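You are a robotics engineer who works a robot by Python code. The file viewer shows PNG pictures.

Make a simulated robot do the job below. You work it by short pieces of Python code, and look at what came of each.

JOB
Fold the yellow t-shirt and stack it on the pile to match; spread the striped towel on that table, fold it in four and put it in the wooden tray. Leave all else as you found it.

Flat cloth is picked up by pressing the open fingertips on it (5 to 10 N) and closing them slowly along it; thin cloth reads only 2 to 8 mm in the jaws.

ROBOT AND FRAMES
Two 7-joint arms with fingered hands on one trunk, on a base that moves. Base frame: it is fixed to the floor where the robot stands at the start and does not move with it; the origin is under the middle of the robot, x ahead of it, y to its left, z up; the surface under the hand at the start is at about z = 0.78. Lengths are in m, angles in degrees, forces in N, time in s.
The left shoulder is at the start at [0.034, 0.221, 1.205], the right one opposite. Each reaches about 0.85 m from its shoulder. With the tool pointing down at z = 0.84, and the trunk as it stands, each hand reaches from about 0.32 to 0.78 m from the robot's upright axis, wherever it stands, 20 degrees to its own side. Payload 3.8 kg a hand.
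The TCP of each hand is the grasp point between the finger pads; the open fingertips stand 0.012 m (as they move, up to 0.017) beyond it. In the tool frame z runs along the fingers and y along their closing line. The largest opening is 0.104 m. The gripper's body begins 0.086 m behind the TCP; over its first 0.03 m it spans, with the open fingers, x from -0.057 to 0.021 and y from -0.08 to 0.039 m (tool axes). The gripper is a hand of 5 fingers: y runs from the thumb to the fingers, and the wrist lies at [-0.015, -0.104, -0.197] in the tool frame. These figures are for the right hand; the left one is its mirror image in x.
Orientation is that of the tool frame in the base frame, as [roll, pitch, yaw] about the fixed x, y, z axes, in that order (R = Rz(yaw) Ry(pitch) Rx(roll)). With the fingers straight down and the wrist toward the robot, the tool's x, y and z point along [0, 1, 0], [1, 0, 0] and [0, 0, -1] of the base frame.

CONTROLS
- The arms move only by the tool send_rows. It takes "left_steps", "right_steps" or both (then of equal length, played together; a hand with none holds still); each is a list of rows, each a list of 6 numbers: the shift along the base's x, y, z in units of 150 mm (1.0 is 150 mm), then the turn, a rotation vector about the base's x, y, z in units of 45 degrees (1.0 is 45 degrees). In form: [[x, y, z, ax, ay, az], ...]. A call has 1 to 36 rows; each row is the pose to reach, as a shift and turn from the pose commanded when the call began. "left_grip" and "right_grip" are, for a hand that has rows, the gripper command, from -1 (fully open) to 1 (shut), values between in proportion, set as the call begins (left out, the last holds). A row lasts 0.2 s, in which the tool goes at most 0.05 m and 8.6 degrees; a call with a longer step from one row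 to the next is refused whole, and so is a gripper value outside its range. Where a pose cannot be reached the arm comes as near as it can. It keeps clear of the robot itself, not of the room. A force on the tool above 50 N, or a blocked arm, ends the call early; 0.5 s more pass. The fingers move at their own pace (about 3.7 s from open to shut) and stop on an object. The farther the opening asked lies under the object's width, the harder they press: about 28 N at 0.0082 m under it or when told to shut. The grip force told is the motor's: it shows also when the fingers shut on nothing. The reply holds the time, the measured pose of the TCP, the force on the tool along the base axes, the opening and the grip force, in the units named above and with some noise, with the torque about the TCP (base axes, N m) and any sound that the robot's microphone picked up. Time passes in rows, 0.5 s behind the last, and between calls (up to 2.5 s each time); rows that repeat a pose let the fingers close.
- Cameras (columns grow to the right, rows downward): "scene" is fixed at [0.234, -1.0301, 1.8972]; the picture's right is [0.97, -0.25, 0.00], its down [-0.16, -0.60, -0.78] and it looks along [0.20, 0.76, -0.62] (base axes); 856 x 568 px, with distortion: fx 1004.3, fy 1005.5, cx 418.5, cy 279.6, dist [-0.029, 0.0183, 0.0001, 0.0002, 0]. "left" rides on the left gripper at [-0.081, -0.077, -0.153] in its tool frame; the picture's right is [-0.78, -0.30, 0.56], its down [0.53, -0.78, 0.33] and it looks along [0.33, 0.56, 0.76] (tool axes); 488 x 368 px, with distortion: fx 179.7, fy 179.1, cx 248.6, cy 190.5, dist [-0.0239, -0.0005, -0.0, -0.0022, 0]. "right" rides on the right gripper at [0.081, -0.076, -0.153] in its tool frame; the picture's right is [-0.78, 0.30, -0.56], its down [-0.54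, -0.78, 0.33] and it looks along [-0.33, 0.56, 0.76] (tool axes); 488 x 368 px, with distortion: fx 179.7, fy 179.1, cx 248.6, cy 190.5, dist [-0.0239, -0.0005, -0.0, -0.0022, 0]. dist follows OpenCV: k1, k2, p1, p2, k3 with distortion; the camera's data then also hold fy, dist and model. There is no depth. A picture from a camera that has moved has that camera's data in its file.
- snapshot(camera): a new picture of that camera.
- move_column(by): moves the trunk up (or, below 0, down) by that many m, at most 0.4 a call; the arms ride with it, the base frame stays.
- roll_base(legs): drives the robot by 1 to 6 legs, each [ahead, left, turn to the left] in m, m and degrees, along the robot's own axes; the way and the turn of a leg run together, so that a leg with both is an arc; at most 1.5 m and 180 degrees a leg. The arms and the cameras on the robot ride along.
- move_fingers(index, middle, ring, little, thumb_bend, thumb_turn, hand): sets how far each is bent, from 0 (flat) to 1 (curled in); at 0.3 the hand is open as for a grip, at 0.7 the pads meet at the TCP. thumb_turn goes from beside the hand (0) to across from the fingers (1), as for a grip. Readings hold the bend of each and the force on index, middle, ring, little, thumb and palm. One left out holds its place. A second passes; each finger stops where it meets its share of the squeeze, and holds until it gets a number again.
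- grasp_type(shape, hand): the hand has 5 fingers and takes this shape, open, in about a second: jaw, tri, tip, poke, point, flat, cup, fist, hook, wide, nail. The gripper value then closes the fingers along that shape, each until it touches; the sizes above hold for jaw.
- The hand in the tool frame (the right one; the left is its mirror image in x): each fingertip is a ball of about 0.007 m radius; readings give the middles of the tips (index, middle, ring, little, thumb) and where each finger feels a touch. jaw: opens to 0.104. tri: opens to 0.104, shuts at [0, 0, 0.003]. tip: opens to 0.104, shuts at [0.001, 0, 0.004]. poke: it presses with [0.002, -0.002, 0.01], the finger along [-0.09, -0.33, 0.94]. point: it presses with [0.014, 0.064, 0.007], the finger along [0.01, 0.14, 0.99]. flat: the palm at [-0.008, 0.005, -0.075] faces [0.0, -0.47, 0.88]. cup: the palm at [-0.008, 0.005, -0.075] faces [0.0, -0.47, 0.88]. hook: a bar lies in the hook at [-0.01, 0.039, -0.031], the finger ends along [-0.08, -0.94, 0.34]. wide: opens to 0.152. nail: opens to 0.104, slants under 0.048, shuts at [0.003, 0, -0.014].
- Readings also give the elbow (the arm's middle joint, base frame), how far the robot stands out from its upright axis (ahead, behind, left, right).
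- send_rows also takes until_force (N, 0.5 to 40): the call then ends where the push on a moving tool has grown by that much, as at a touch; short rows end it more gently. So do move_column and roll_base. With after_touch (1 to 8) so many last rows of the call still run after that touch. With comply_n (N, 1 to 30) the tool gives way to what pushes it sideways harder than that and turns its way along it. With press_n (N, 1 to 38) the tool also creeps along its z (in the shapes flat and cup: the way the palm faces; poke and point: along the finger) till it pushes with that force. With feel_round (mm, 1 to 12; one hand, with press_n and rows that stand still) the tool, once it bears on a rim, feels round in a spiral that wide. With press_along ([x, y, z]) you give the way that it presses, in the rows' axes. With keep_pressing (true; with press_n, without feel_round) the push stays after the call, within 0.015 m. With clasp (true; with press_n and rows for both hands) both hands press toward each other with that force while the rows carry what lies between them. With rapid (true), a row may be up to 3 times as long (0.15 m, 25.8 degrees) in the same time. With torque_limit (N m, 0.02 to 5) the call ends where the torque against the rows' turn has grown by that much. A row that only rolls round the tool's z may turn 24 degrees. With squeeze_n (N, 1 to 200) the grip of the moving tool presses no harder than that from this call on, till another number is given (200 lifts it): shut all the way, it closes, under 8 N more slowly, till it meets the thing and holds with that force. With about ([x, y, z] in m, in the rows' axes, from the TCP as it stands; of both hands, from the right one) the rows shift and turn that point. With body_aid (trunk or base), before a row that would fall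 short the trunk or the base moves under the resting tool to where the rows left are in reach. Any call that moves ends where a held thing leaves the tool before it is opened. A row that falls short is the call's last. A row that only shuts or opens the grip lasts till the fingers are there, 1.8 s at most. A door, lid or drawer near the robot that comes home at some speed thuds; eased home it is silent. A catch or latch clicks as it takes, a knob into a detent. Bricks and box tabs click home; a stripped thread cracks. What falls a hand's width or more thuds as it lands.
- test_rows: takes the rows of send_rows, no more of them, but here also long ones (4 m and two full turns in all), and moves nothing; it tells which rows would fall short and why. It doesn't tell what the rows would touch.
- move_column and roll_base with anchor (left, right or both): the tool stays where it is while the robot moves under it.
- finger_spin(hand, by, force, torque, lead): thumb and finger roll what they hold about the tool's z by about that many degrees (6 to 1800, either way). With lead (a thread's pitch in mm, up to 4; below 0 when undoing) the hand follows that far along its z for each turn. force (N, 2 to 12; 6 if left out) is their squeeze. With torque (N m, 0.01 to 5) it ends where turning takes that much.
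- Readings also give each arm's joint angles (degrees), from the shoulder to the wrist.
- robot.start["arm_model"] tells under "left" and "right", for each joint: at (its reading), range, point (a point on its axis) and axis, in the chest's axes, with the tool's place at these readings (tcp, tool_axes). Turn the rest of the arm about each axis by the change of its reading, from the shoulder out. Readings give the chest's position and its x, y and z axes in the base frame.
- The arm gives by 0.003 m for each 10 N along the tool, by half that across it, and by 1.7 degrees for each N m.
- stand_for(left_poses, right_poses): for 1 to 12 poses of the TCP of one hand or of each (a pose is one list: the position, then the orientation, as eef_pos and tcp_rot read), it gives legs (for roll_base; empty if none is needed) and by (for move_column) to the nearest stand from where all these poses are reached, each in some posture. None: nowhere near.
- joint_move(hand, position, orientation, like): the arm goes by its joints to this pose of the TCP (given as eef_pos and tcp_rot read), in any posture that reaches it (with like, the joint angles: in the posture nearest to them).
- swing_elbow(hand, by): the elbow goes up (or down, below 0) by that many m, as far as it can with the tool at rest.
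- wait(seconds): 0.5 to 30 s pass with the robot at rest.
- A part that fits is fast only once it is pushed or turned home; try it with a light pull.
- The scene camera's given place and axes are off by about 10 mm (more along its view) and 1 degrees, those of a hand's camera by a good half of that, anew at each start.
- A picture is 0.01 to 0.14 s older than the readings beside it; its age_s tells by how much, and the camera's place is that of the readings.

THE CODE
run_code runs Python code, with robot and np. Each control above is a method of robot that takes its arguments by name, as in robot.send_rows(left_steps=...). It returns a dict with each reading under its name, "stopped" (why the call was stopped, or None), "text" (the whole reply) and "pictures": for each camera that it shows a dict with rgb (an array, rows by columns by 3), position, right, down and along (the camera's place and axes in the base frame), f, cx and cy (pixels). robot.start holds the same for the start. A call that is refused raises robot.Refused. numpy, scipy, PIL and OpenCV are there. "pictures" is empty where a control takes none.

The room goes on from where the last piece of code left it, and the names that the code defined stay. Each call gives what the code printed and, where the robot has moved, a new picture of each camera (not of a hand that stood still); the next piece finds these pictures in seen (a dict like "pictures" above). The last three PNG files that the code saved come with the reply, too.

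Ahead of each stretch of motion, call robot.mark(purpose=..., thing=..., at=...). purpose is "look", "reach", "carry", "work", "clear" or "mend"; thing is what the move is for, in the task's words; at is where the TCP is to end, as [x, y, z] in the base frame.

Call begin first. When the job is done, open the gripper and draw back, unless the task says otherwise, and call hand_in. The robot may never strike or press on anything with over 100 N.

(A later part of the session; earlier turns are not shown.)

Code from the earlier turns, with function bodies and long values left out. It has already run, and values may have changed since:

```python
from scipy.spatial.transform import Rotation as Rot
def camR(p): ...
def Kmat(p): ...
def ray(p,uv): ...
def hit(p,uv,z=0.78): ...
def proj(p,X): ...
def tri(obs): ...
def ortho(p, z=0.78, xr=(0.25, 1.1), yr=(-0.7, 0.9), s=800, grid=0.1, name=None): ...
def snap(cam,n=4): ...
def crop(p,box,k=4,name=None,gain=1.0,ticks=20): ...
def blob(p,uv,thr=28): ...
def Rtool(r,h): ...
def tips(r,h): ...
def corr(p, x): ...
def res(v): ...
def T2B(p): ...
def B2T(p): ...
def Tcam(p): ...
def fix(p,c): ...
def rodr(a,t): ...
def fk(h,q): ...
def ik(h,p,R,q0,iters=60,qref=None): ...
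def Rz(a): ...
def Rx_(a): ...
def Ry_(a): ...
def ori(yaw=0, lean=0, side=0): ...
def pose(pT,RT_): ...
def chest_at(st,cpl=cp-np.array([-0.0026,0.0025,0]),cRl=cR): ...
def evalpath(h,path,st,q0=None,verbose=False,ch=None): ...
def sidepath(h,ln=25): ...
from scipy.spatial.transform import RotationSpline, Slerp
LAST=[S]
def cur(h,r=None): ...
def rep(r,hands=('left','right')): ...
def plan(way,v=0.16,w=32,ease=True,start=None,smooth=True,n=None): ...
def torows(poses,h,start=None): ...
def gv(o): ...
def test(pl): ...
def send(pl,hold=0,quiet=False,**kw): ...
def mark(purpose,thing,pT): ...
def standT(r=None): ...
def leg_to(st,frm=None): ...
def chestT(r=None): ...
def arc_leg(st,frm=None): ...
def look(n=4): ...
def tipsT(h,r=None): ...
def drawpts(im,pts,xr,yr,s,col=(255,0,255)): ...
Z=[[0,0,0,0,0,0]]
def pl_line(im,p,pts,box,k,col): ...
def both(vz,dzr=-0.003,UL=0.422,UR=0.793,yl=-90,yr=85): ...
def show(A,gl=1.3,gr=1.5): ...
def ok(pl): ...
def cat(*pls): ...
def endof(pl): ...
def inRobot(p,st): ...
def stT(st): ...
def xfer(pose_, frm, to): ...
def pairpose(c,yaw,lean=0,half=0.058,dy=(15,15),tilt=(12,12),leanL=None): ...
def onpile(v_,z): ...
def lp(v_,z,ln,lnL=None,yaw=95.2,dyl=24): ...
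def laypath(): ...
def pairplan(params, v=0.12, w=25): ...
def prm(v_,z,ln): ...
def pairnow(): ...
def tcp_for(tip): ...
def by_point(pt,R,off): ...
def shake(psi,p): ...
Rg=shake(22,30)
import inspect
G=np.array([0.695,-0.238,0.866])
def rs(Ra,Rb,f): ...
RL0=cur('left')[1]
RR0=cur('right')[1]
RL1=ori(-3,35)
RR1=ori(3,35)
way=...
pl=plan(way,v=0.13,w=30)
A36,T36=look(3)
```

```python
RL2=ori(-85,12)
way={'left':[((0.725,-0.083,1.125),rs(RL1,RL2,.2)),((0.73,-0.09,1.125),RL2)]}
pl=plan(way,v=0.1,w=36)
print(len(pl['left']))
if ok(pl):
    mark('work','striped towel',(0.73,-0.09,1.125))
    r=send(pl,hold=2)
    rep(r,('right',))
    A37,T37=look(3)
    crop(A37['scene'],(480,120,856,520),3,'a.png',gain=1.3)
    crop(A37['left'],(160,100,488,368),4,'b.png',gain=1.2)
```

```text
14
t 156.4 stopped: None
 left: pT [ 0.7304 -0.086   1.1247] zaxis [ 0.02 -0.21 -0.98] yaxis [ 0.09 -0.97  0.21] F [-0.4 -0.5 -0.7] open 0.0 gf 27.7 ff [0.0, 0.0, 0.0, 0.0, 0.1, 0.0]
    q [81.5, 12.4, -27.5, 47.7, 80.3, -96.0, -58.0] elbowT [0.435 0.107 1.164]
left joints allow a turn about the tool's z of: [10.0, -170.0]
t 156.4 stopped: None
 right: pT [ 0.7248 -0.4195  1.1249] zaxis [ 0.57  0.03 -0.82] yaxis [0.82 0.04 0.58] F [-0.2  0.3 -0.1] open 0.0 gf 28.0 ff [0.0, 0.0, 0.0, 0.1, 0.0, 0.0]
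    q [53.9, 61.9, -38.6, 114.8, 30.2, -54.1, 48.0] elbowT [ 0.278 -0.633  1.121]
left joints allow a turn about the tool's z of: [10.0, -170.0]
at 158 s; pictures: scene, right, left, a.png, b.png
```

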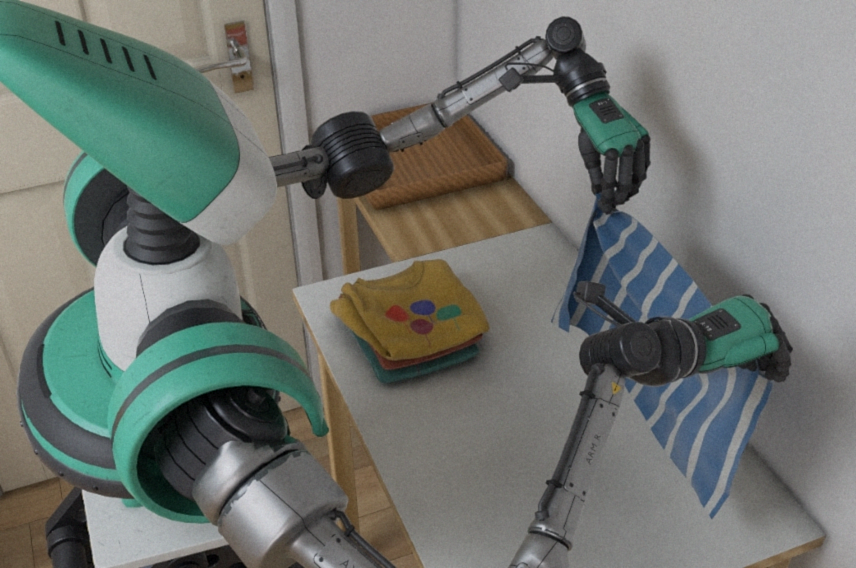

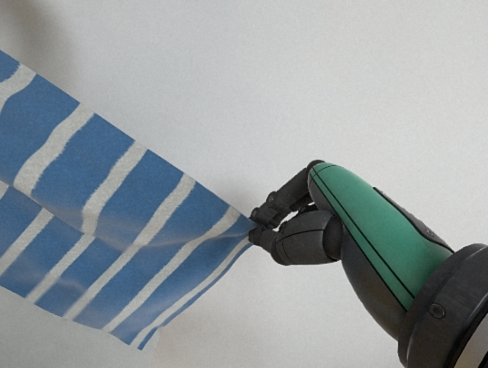

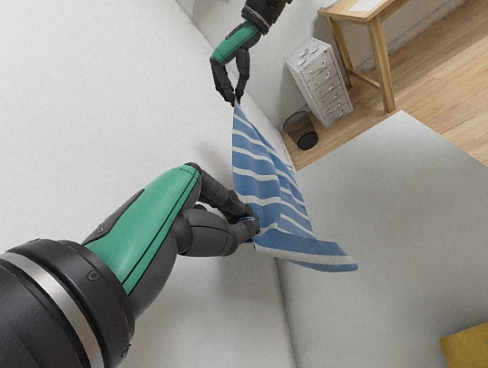

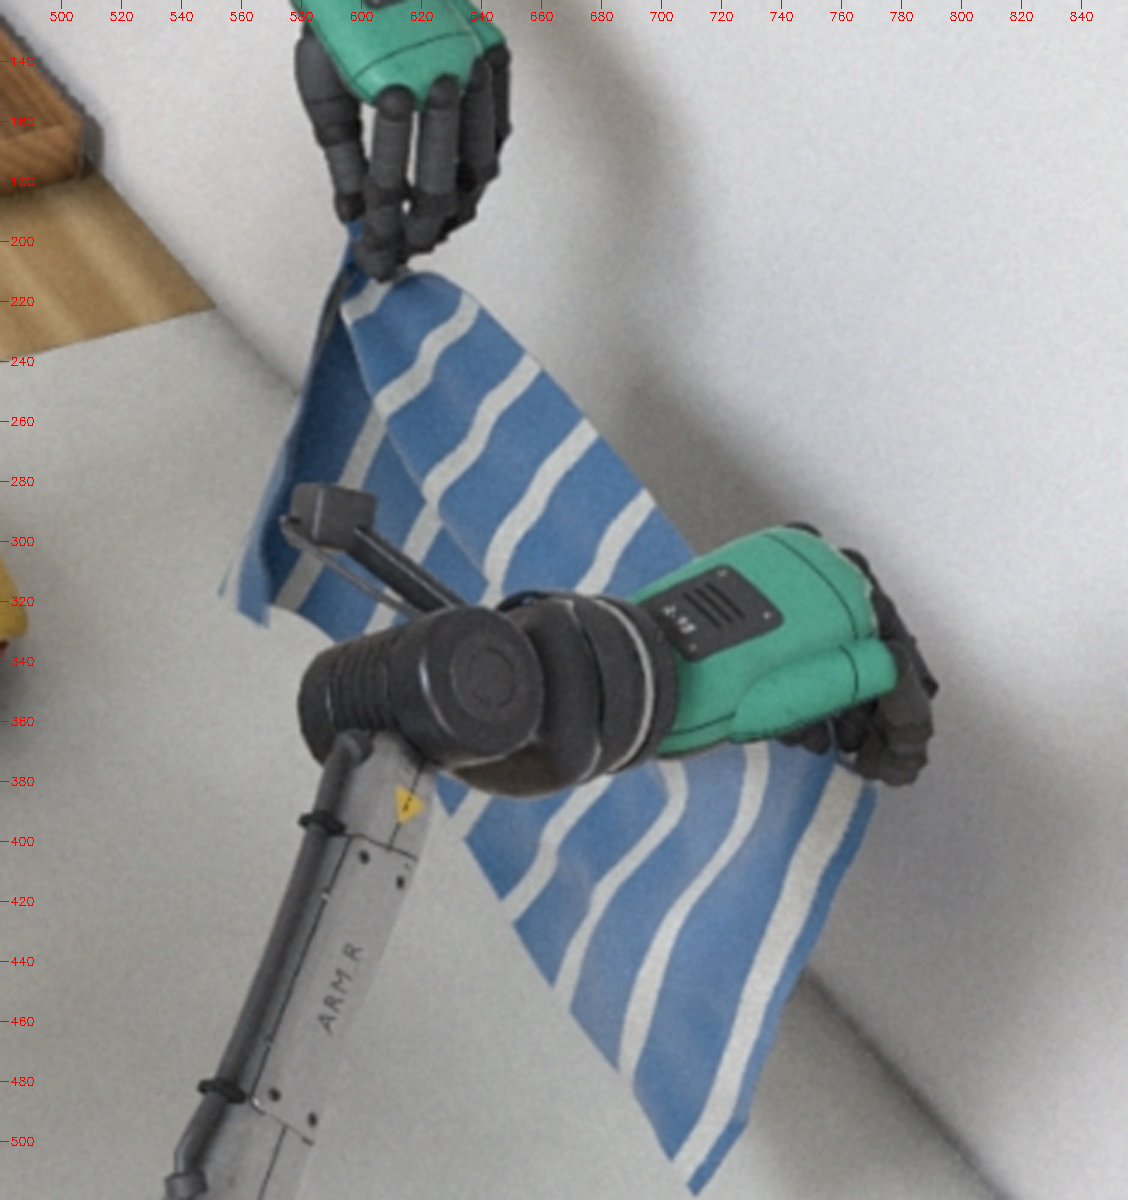

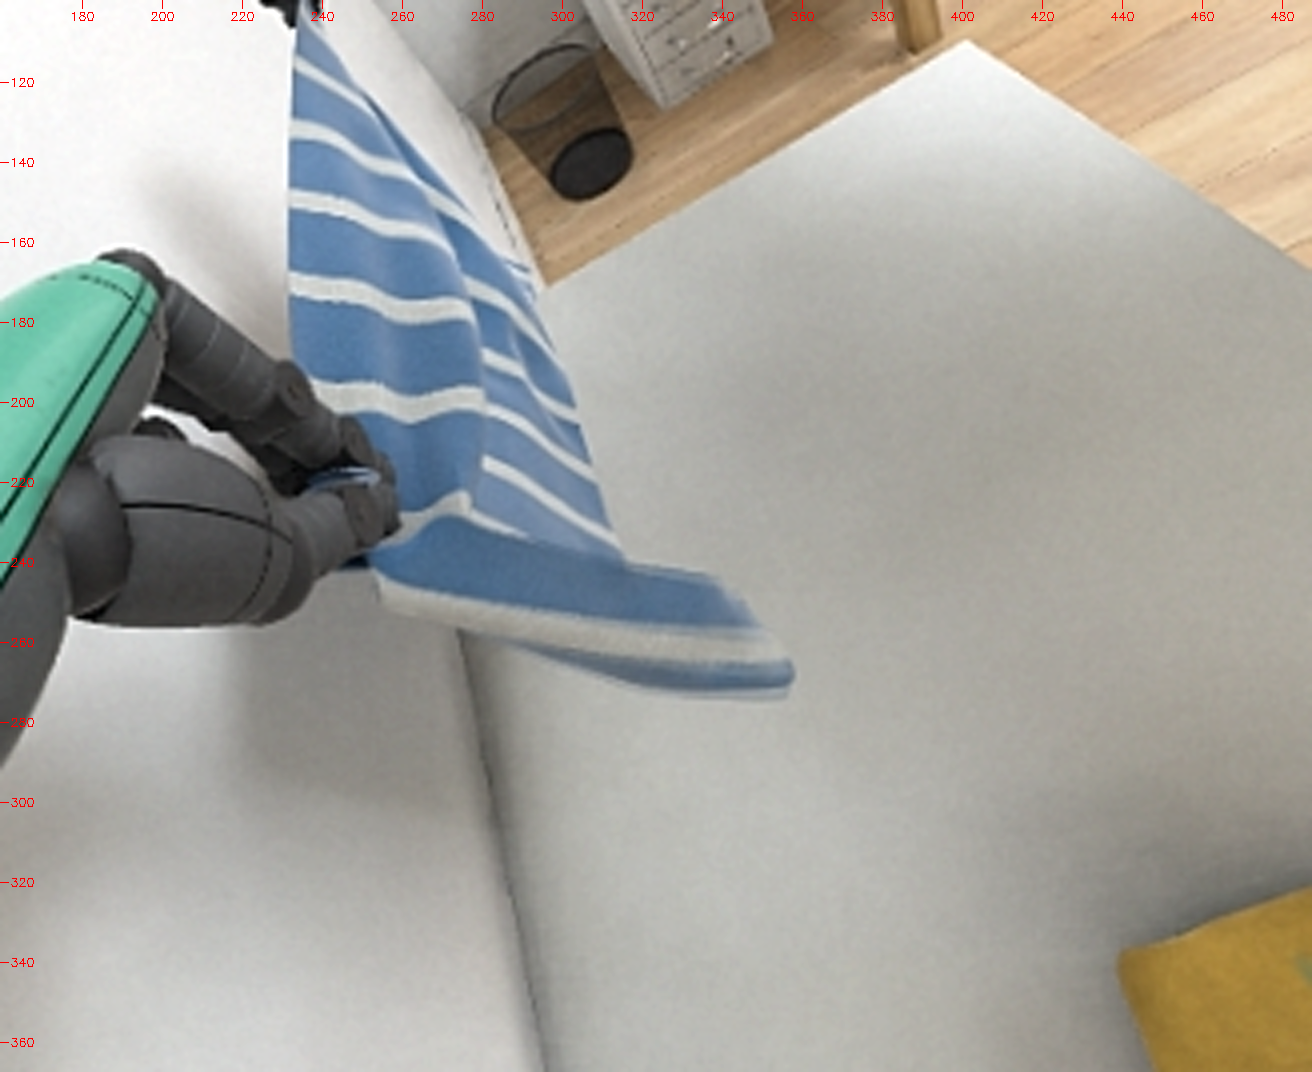

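```python
A38,T38=look(3)
crop(A38['scene'],(530,170,680,360),6,'a.png',gain=1.4,ticks=10)
crop(A38['left'],(220,140,380,300),7,'b.png',gain=1.1,ticks=10)
am=robot.start['arm_model']['left']
print(am.keys() if isinstance(am,dict) else type(am))
print(am)
```

```text
dict_keys(['at', 'range', 'point', 'axis', 'slides', 'tcp', 'tool_axes'])
{'at': [-10.32, 25.5, 10.69, 142.98, 24.37, -90.31, 13.9], 'range': [[-66.0, 170.0], [-23.0, 147.0], [-147.0, 147.0], [2.0, 144.0], [-164.0, 164.0], [-115.0, 115.0], [-172.0, 172.0]], 'point': [[0.0398, 0.152, 0.0002], [0.0398, 0.2211, 0.0003], [0.0256, 0.2588, -0.0775], [0.0216, 0.3517, -0.2619], [0.1174, 0.3379, -0.2118], [0.2779, 0.2837, -0.0667], [0.3145, 0.2833, -0.1078]], 'axis': [[0.0, -1.0, 0.0], [0.9838, 0.0, -0.179], [0.1616, -0.4305, 0.888], [0.1068, -0.8869, -0.4494], [-0.7197, 0.243, -0.6504], [-0.1858, -0.97, -0.1568], [-0.6652, 0.0067, 0.7467]], 'slides': [False, False, False, False, False, False, False], 'tcp': [0.3981, 0.2673, -0.2547], 'tool_axes': [[0.0065, 1.0, -0.0032], [0.9966, -0.0063, 0.0819], [0.0819, -0.0037, -0.9966]]}
at 160 s; pictures: a.png, b.png
```

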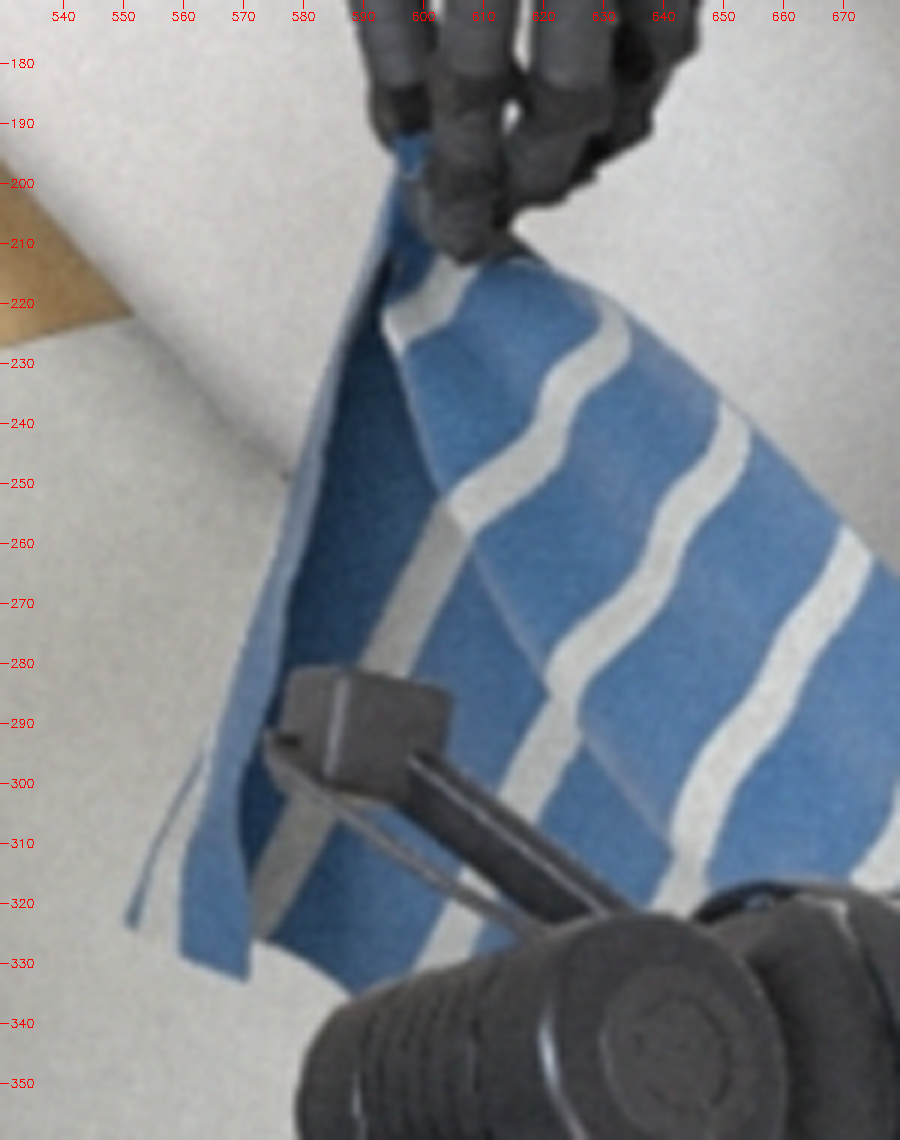

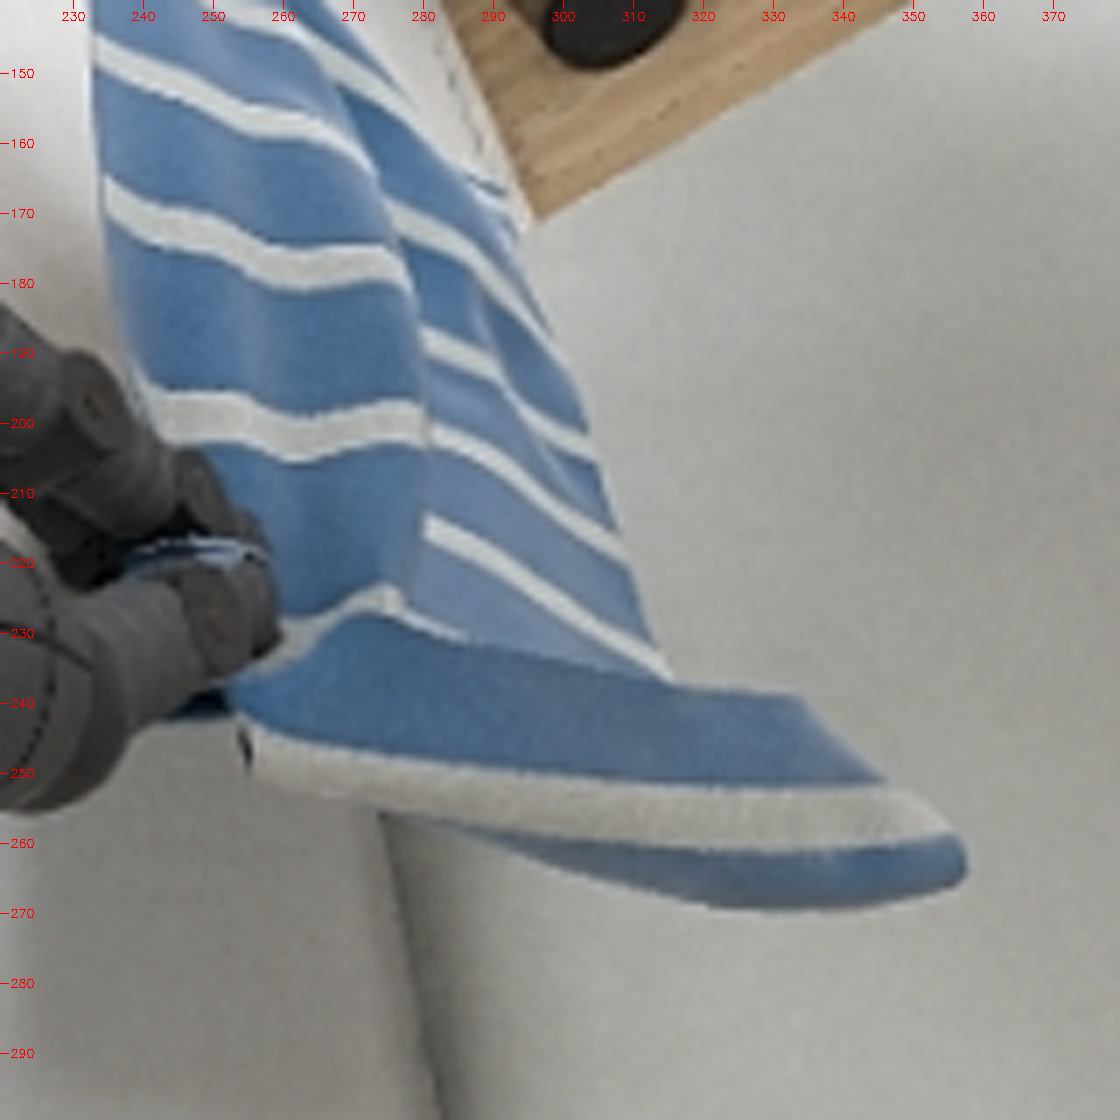

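```python
S,Lc,Rc=T38['scene'],T38['left'],T38['right']
for n,a,b in [('corner',(570.5,333),(334.5,239)),('S9',(555.5,326.5),(351,255)),('hook',(550.5,323),(357,262)),('S7b',(573,326),(314,236)),('S8fold',(595,225),(275,225)),('S7 top',(632,222),(240,198)),('S6top',(652,239),(235,168))]:
    print(n,tri([(S,a),(Lc,b)]))
crop(A38['scene'],(600,340,800,540),5,'a.png',gain=1.4,ticks=10)
crop(A38['right'],(0,180,280,368),5,'b.png',gain=1.2,ticks=10)
```

```text
corner (array([ 0.68  , -0.1153,  0.9304]), array([0.0028, 0.0028]))
S9 (array([ 0.6699, -0.0852,  0.9211]), array([0.0007, 0.0007]))
hook (array([ 0.6673, -0.0732,  0.919 ]), array([0., 0.]))
S7b (array([ 0.6937, -0.1207,  0.9498]), array([0.0163, 0.0163]))
S8fold (array([ 0.7127, -0.0914,  1.0947]), array([0.001, 0.001]))
S7 top (array([ 0.7412, -0.1346,  1.1192]), array([0.0017, 0.0017]))
S6top (array([ 0.7392, -0.1858,  1.1265]), array([0.0015, 0.0015]))
at 160 s; pictures: a.png, b.png
```

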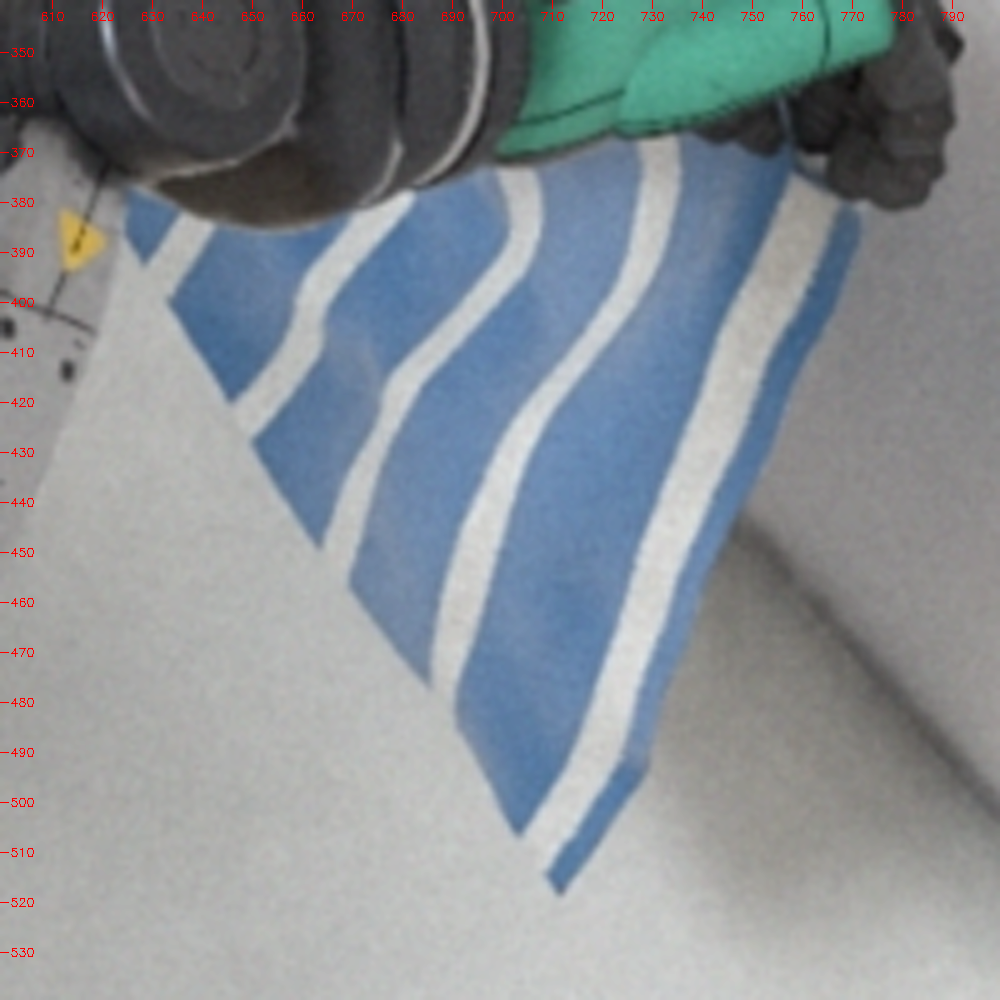

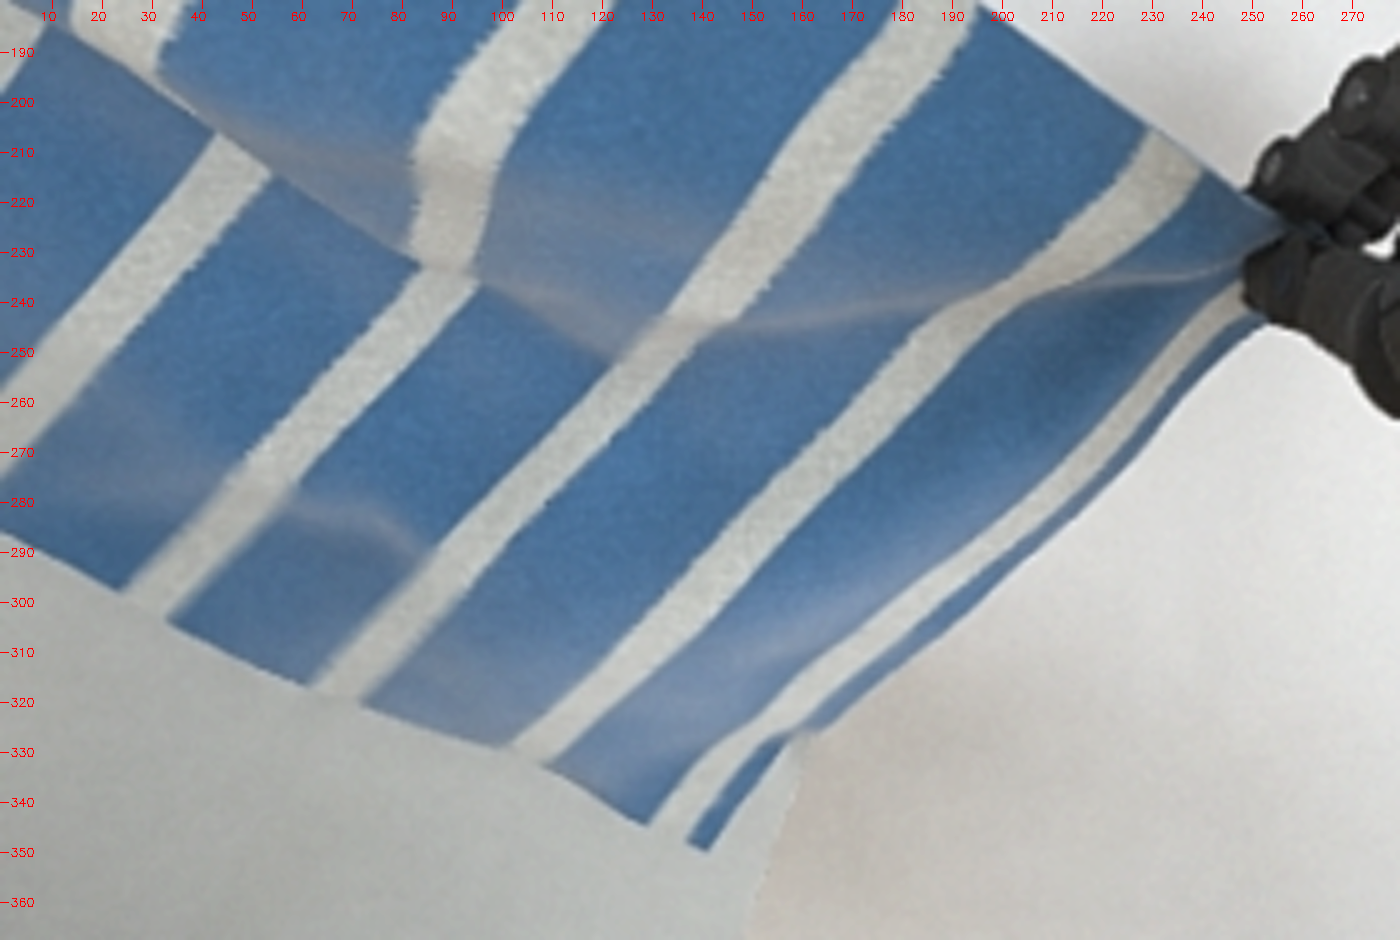

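```python
for n,a,b in [('corner',(711.5,518.5),(141,350)),('S1',(706,511),(133,346.5)),('S2',(688.5,481.5),(105,331)),('S3',(667,453),(67,319)),('S4',(648,424.5),(29,301))]:
    print(n,tri([(S,a),(Rc,b)]))
```

```text
corner (array([ 0.7226, -0.4218,  0.8471]), array([0.0004, 0.0004]))
S1 (array([ 0.7237, -0.4086,  0.8465]), array([0.0001, 0.0001]))
S2 (array([ 0.7279, -0.3614,  0.8514]), array([0.0004, 0.0004]))
S3 (array([ 0.7259, -0.3102,  0.8549]), array([0.0003, 0.0003]))
S4 (array([ 0.7263, -0.2603,  0.8621]), array([0.0002, 0.0002]))
at 160 s; pictures: none, as the robot has not moved
```

```python
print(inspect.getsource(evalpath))
for spin,lean in [(140,30),(160,30),(175,30),(160,20)]:
    RL3=ori(0,lean)@Rz(spin)
    way={'left':[((0.755,-0.075,1.06),RL3),((0.74,-0.075,0.98),RL3),((0.62,-0.075,0.9),RL3),((0.48,-0.075,0.805),RL3)]}
    p=plan(way,v=0.16,w=38)
    print(spin,lean,len(p['left']),np.round(RL3[:,1],2),robot.test_rows(left_steps=torows(p['left'],'left'))['text'][:400])
    try: print(evalpath('left',p['left'],standT(),q0=LAST[0]['left_joint angles'],ch=chestT(),verbose=False))
    except Exception as e: print('err',e)
```

```text
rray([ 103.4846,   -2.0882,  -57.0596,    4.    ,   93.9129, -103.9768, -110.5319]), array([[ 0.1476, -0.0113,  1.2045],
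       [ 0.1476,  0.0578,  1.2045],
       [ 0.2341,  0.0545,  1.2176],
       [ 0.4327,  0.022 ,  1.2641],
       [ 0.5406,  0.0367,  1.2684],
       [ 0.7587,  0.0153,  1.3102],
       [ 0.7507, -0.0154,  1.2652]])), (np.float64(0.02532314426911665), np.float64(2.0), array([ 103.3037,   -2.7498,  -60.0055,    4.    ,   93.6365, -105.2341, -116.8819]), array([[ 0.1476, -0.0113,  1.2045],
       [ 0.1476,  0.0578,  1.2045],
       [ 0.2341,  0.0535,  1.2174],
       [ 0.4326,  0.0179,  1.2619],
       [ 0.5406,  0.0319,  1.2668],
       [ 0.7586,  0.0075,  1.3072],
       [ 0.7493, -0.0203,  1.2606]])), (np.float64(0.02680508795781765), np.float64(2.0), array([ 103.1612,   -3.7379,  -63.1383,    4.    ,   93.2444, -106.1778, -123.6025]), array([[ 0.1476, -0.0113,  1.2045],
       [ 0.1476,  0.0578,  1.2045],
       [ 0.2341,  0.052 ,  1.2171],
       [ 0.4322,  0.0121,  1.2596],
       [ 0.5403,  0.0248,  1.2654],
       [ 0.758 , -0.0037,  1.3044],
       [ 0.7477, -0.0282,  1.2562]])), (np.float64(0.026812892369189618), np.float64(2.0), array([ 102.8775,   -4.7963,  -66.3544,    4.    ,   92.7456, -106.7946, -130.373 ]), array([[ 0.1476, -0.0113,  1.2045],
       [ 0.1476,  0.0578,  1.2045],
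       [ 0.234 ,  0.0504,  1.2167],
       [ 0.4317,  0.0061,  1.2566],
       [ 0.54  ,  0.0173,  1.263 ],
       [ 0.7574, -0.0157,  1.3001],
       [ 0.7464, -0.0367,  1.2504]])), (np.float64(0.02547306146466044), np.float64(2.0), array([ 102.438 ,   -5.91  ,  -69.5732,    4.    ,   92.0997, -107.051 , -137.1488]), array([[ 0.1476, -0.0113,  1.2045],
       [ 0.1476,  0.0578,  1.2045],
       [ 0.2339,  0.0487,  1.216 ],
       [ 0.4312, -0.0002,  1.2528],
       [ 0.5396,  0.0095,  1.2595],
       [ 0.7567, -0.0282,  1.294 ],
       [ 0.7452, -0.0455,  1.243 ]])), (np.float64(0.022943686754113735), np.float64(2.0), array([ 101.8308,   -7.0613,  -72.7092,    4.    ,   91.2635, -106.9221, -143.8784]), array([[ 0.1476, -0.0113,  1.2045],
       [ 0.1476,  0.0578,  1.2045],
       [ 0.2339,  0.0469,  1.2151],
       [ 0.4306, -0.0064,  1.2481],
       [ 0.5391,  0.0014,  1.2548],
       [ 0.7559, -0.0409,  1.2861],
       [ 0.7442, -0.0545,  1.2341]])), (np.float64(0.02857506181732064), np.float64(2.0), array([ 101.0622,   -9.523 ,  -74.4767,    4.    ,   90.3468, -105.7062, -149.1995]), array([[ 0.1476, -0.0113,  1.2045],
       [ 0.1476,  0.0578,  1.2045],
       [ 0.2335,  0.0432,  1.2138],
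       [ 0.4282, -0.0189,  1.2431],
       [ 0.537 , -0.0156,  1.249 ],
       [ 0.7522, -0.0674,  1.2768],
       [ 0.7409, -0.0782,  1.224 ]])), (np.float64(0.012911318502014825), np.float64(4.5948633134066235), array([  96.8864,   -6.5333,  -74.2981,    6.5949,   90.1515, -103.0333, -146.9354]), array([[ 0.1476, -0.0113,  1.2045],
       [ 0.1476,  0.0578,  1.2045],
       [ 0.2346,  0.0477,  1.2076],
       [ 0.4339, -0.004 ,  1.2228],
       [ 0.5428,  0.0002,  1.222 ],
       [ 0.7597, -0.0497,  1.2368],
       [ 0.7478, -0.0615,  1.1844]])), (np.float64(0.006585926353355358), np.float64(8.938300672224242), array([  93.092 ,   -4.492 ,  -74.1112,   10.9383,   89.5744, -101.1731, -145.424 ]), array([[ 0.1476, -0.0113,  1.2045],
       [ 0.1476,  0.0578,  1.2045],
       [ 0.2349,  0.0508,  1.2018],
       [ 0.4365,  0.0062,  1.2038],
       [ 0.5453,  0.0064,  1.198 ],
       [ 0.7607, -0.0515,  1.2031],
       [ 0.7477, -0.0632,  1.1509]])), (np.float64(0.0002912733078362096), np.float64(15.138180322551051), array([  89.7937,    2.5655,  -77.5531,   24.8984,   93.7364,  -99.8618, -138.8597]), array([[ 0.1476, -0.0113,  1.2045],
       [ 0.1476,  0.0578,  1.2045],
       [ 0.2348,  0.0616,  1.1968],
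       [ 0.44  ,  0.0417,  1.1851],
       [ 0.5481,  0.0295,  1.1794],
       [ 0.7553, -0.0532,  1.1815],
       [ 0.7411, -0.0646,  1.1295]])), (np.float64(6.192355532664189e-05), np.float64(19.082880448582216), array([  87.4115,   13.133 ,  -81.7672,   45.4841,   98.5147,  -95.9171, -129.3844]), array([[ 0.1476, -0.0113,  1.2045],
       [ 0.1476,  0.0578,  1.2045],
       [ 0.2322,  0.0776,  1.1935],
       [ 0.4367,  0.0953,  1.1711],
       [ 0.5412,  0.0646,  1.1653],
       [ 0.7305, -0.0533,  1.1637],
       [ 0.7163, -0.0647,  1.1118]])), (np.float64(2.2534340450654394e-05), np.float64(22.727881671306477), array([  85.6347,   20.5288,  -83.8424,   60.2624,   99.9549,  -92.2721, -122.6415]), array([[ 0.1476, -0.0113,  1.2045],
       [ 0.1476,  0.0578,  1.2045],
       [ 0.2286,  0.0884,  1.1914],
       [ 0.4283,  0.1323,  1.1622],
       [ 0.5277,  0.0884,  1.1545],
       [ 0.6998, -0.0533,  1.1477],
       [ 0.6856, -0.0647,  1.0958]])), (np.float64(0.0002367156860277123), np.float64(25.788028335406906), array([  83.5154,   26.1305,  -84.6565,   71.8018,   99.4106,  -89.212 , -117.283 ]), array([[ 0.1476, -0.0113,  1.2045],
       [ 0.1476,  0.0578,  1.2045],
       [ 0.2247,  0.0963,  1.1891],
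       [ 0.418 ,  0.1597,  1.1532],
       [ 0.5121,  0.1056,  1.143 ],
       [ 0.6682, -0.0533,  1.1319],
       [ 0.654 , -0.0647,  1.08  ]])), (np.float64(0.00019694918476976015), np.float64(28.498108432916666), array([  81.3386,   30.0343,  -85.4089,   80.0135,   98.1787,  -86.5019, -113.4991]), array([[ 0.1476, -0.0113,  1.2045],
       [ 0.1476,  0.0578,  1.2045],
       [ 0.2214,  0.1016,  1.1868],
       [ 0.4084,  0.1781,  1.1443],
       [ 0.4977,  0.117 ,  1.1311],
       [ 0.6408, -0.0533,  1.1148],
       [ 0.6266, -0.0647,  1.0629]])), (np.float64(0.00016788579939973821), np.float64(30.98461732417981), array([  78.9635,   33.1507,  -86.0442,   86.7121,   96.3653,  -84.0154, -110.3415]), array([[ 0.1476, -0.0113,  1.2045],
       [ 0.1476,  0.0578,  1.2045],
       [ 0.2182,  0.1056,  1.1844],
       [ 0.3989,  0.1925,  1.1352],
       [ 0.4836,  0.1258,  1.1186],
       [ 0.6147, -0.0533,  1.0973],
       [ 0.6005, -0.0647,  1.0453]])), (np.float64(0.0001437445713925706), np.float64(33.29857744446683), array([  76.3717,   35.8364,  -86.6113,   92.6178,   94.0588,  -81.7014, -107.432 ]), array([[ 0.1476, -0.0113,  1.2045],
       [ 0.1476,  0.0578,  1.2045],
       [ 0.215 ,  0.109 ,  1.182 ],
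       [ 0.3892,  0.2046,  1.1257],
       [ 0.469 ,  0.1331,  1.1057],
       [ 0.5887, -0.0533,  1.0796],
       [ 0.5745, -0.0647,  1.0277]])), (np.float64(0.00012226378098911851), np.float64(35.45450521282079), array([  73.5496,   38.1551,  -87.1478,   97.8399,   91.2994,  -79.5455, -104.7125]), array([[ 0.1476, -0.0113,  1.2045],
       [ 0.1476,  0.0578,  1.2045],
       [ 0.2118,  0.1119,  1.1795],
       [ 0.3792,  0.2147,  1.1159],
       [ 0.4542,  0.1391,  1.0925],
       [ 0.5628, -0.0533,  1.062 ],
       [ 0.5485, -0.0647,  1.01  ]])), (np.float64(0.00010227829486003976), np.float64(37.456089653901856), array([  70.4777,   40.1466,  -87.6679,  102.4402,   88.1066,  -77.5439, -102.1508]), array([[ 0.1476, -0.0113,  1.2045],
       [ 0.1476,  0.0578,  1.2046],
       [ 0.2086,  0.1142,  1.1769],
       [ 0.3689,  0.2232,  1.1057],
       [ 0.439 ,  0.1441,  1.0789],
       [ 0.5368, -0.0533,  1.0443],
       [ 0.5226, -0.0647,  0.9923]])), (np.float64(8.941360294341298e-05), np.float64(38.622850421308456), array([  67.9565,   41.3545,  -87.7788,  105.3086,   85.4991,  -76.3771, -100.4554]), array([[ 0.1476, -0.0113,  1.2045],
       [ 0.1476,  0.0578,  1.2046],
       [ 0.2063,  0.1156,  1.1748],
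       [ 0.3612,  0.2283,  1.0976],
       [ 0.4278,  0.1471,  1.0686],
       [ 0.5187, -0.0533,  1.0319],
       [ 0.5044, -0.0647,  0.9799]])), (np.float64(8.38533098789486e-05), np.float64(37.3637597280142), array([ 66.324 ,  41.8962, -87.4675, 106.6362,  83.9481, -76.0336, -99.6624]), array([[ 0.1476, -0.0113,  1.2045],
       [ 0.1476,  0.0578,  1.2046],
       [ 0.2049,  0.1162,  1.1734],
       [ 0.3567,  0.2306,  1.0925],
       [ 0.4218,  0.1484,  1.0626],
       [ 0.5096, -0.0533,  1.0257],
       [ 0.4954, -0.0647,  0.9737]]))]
at 160 s; pictures: scene
```

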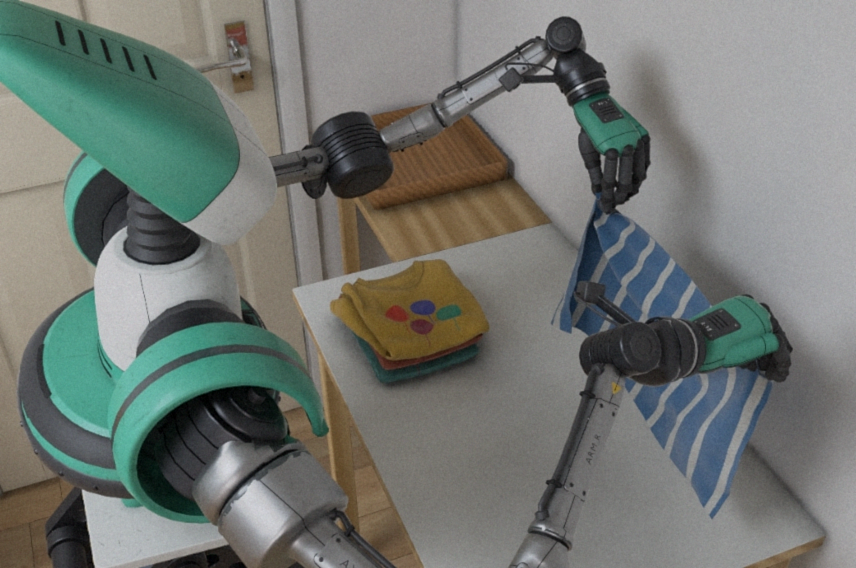

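```python
def brief(h,p):
    e=evalpath(h,p,standT(),q0=LAST[0][h+'_joint angles'],ch=chestT(),verbose=False)
    return 'maxerr %.4f minmargin %.1f qend %s'%(max(x[0] for x in e),min(x[1] for x in e),np.round(e[-1][2]))
for spin,lean,u,z in [(140,45,0.74,1.07),(160,45,0.74,1.07),(160,55,0.74,1.07),(160,40,0.72,1.06),(150,40,0.73,1.06)]:
    RL3=ori(0,lean)@Rz(spin);RL4=ori(0,25)@Rz(spin)
    way={'left':[((u,-0.075,z),RL3),((u-0.02,-0.075,0.98),RL3),((0.60,-0.075,0.9),rs(RL3,RL4,.5)),((0.46,-0.075,0.805),RL4)]}
    p=plan(way,v=0.16,w=38)
    print(spin,lean,len(p['left']),robot.test_rows(left_steps=torows(p['left'],'left'))['text'][:200]);print('   ',brief('left',p['left']))
```

```text
140 45 25 every row is in reach
left fingertips at the last pose, as now bent (base frame): [[0.459, -0.014, 0.797], [0.472, -0.021, 0.805], [0.484, -0.034, 0.813], [0.488, -0.047, 0.827], [0.464, -0.009, 0.803
    maxerr 0.0002 minmargin 21.6 qend [ 54.  51. -79. 119.  72. -65. -83.]
160 45 27 every row is in reach
left fingertips at the last pose, as now bent (base frame): [[0.46, -0.011, 0.797], [0.47, -0.022, 0.804], [0.477, -0.04, 0.809], [0.477, -0.055, 0.821], [0.466, -0.008, 0.804]]
    maxerr 0.0003 minmargin 21.2 qend [ 64.  45. -88. 115.  76. -74. -94.]
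160 55 28 every row is in reach
left fingertips at the last pose, as now bent (base frame): [[0.46, -0.011, 0.797], [0.47, -0.022, 0.804], [0.477, -0.04, 0.809], [0.477, -0.055, 0.821], [0.466, -0.008, 0.804]]
    maxerr 0.0002 minmargin 21.5 qend [ 64.  45. -87. 115.  76. -74. -94.]
160 40 26 every row is in reach
left fingertips at the last pose, as now bent (base frame): [[0.46, -0.011, 0.797], [0.47, -0.022, 0.804], [0.477, -0.04, 0.809], [0.477, -0.055, 0.821], [0.466, -0.008, 0.804]]
    maxerr 0.0003 minmargin 20.4 qend [ 64.  45. -88. 115.  76. -74. -94.]
150 40 25 every row is in reach
left fingertips at the last pose, as now bent (base frame): [[0.459, -0.013, 0.797], [0.471, -0.021, 0.804], [0.481, -0.038, 0.811], [0.483, -0.051, 0.824], [0.465, -0.008, 0.803
    maxerr 0.0003 minmargin 21.3 qend [ 59.  48. -83. 117.  74. -69. -89.]
at 160 s; pictures: scene
```

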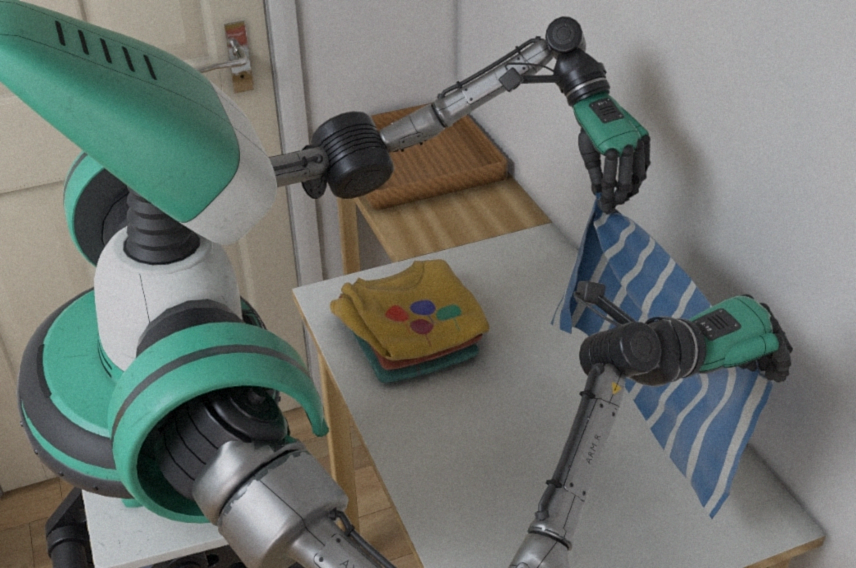

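```python
RL3=ori(0,42)@Rz(160)
way={'left':[((0.735,-0.078,1.055),RL3)],'right':[((0.735,-0.42,1.088),RR1)]}
pl=plan(way,v=0.1,w=36)
if ok(pl):
    mark('work','striped towel',(0.735,-0.078,1.055))
    r=send(pl,hold=1)
    A39,T39=look(3)
    crop(A39['scene'],(480,150,856,560),3,'a.png',gain=1.3)
    show(A39)
```

```text
t 163.8 stopped: None
 left: pT [ 0.735  -0.078   1.0549] zaxis [ 0.67 -0.   -0.74] yaxis [-0.7  -0.34 -0.63] F [-0.2 -0.4 -0.5] open 0.0 gf 28.4 ff [0.0, 0.0, 0.0, 0.0, 0.0, 0.0]
    q [82.9, 18.7, -57.0, 67.7, 71.7, -98.8, -122.1] elbowT [0.429 0.128 1.161]
 right: pT [ 0.7357 -0.4197  1.0874] zaxis [ 0.57  0.03 -0.82] yaxis [0.82 0.04 0.58] F [-0.   0.7  0.1] open 0.0 gf 27.5 ff [0.0, 0.1, 0.0, 0.0, 0.0, 0.0]
    q [50.0, 60.3, -39.7, 112.4, 25.0, -50.1, 49.9] elbowT [ 0.277 -0.629  1.107]
left joints allow a turn about the tool's z of: [80.0, -180.0] |right joints allow a turn about the tool's z of: [90.0, -200.0]
at 164 s; pictures: scene, right, left, a.png, c1.png
```

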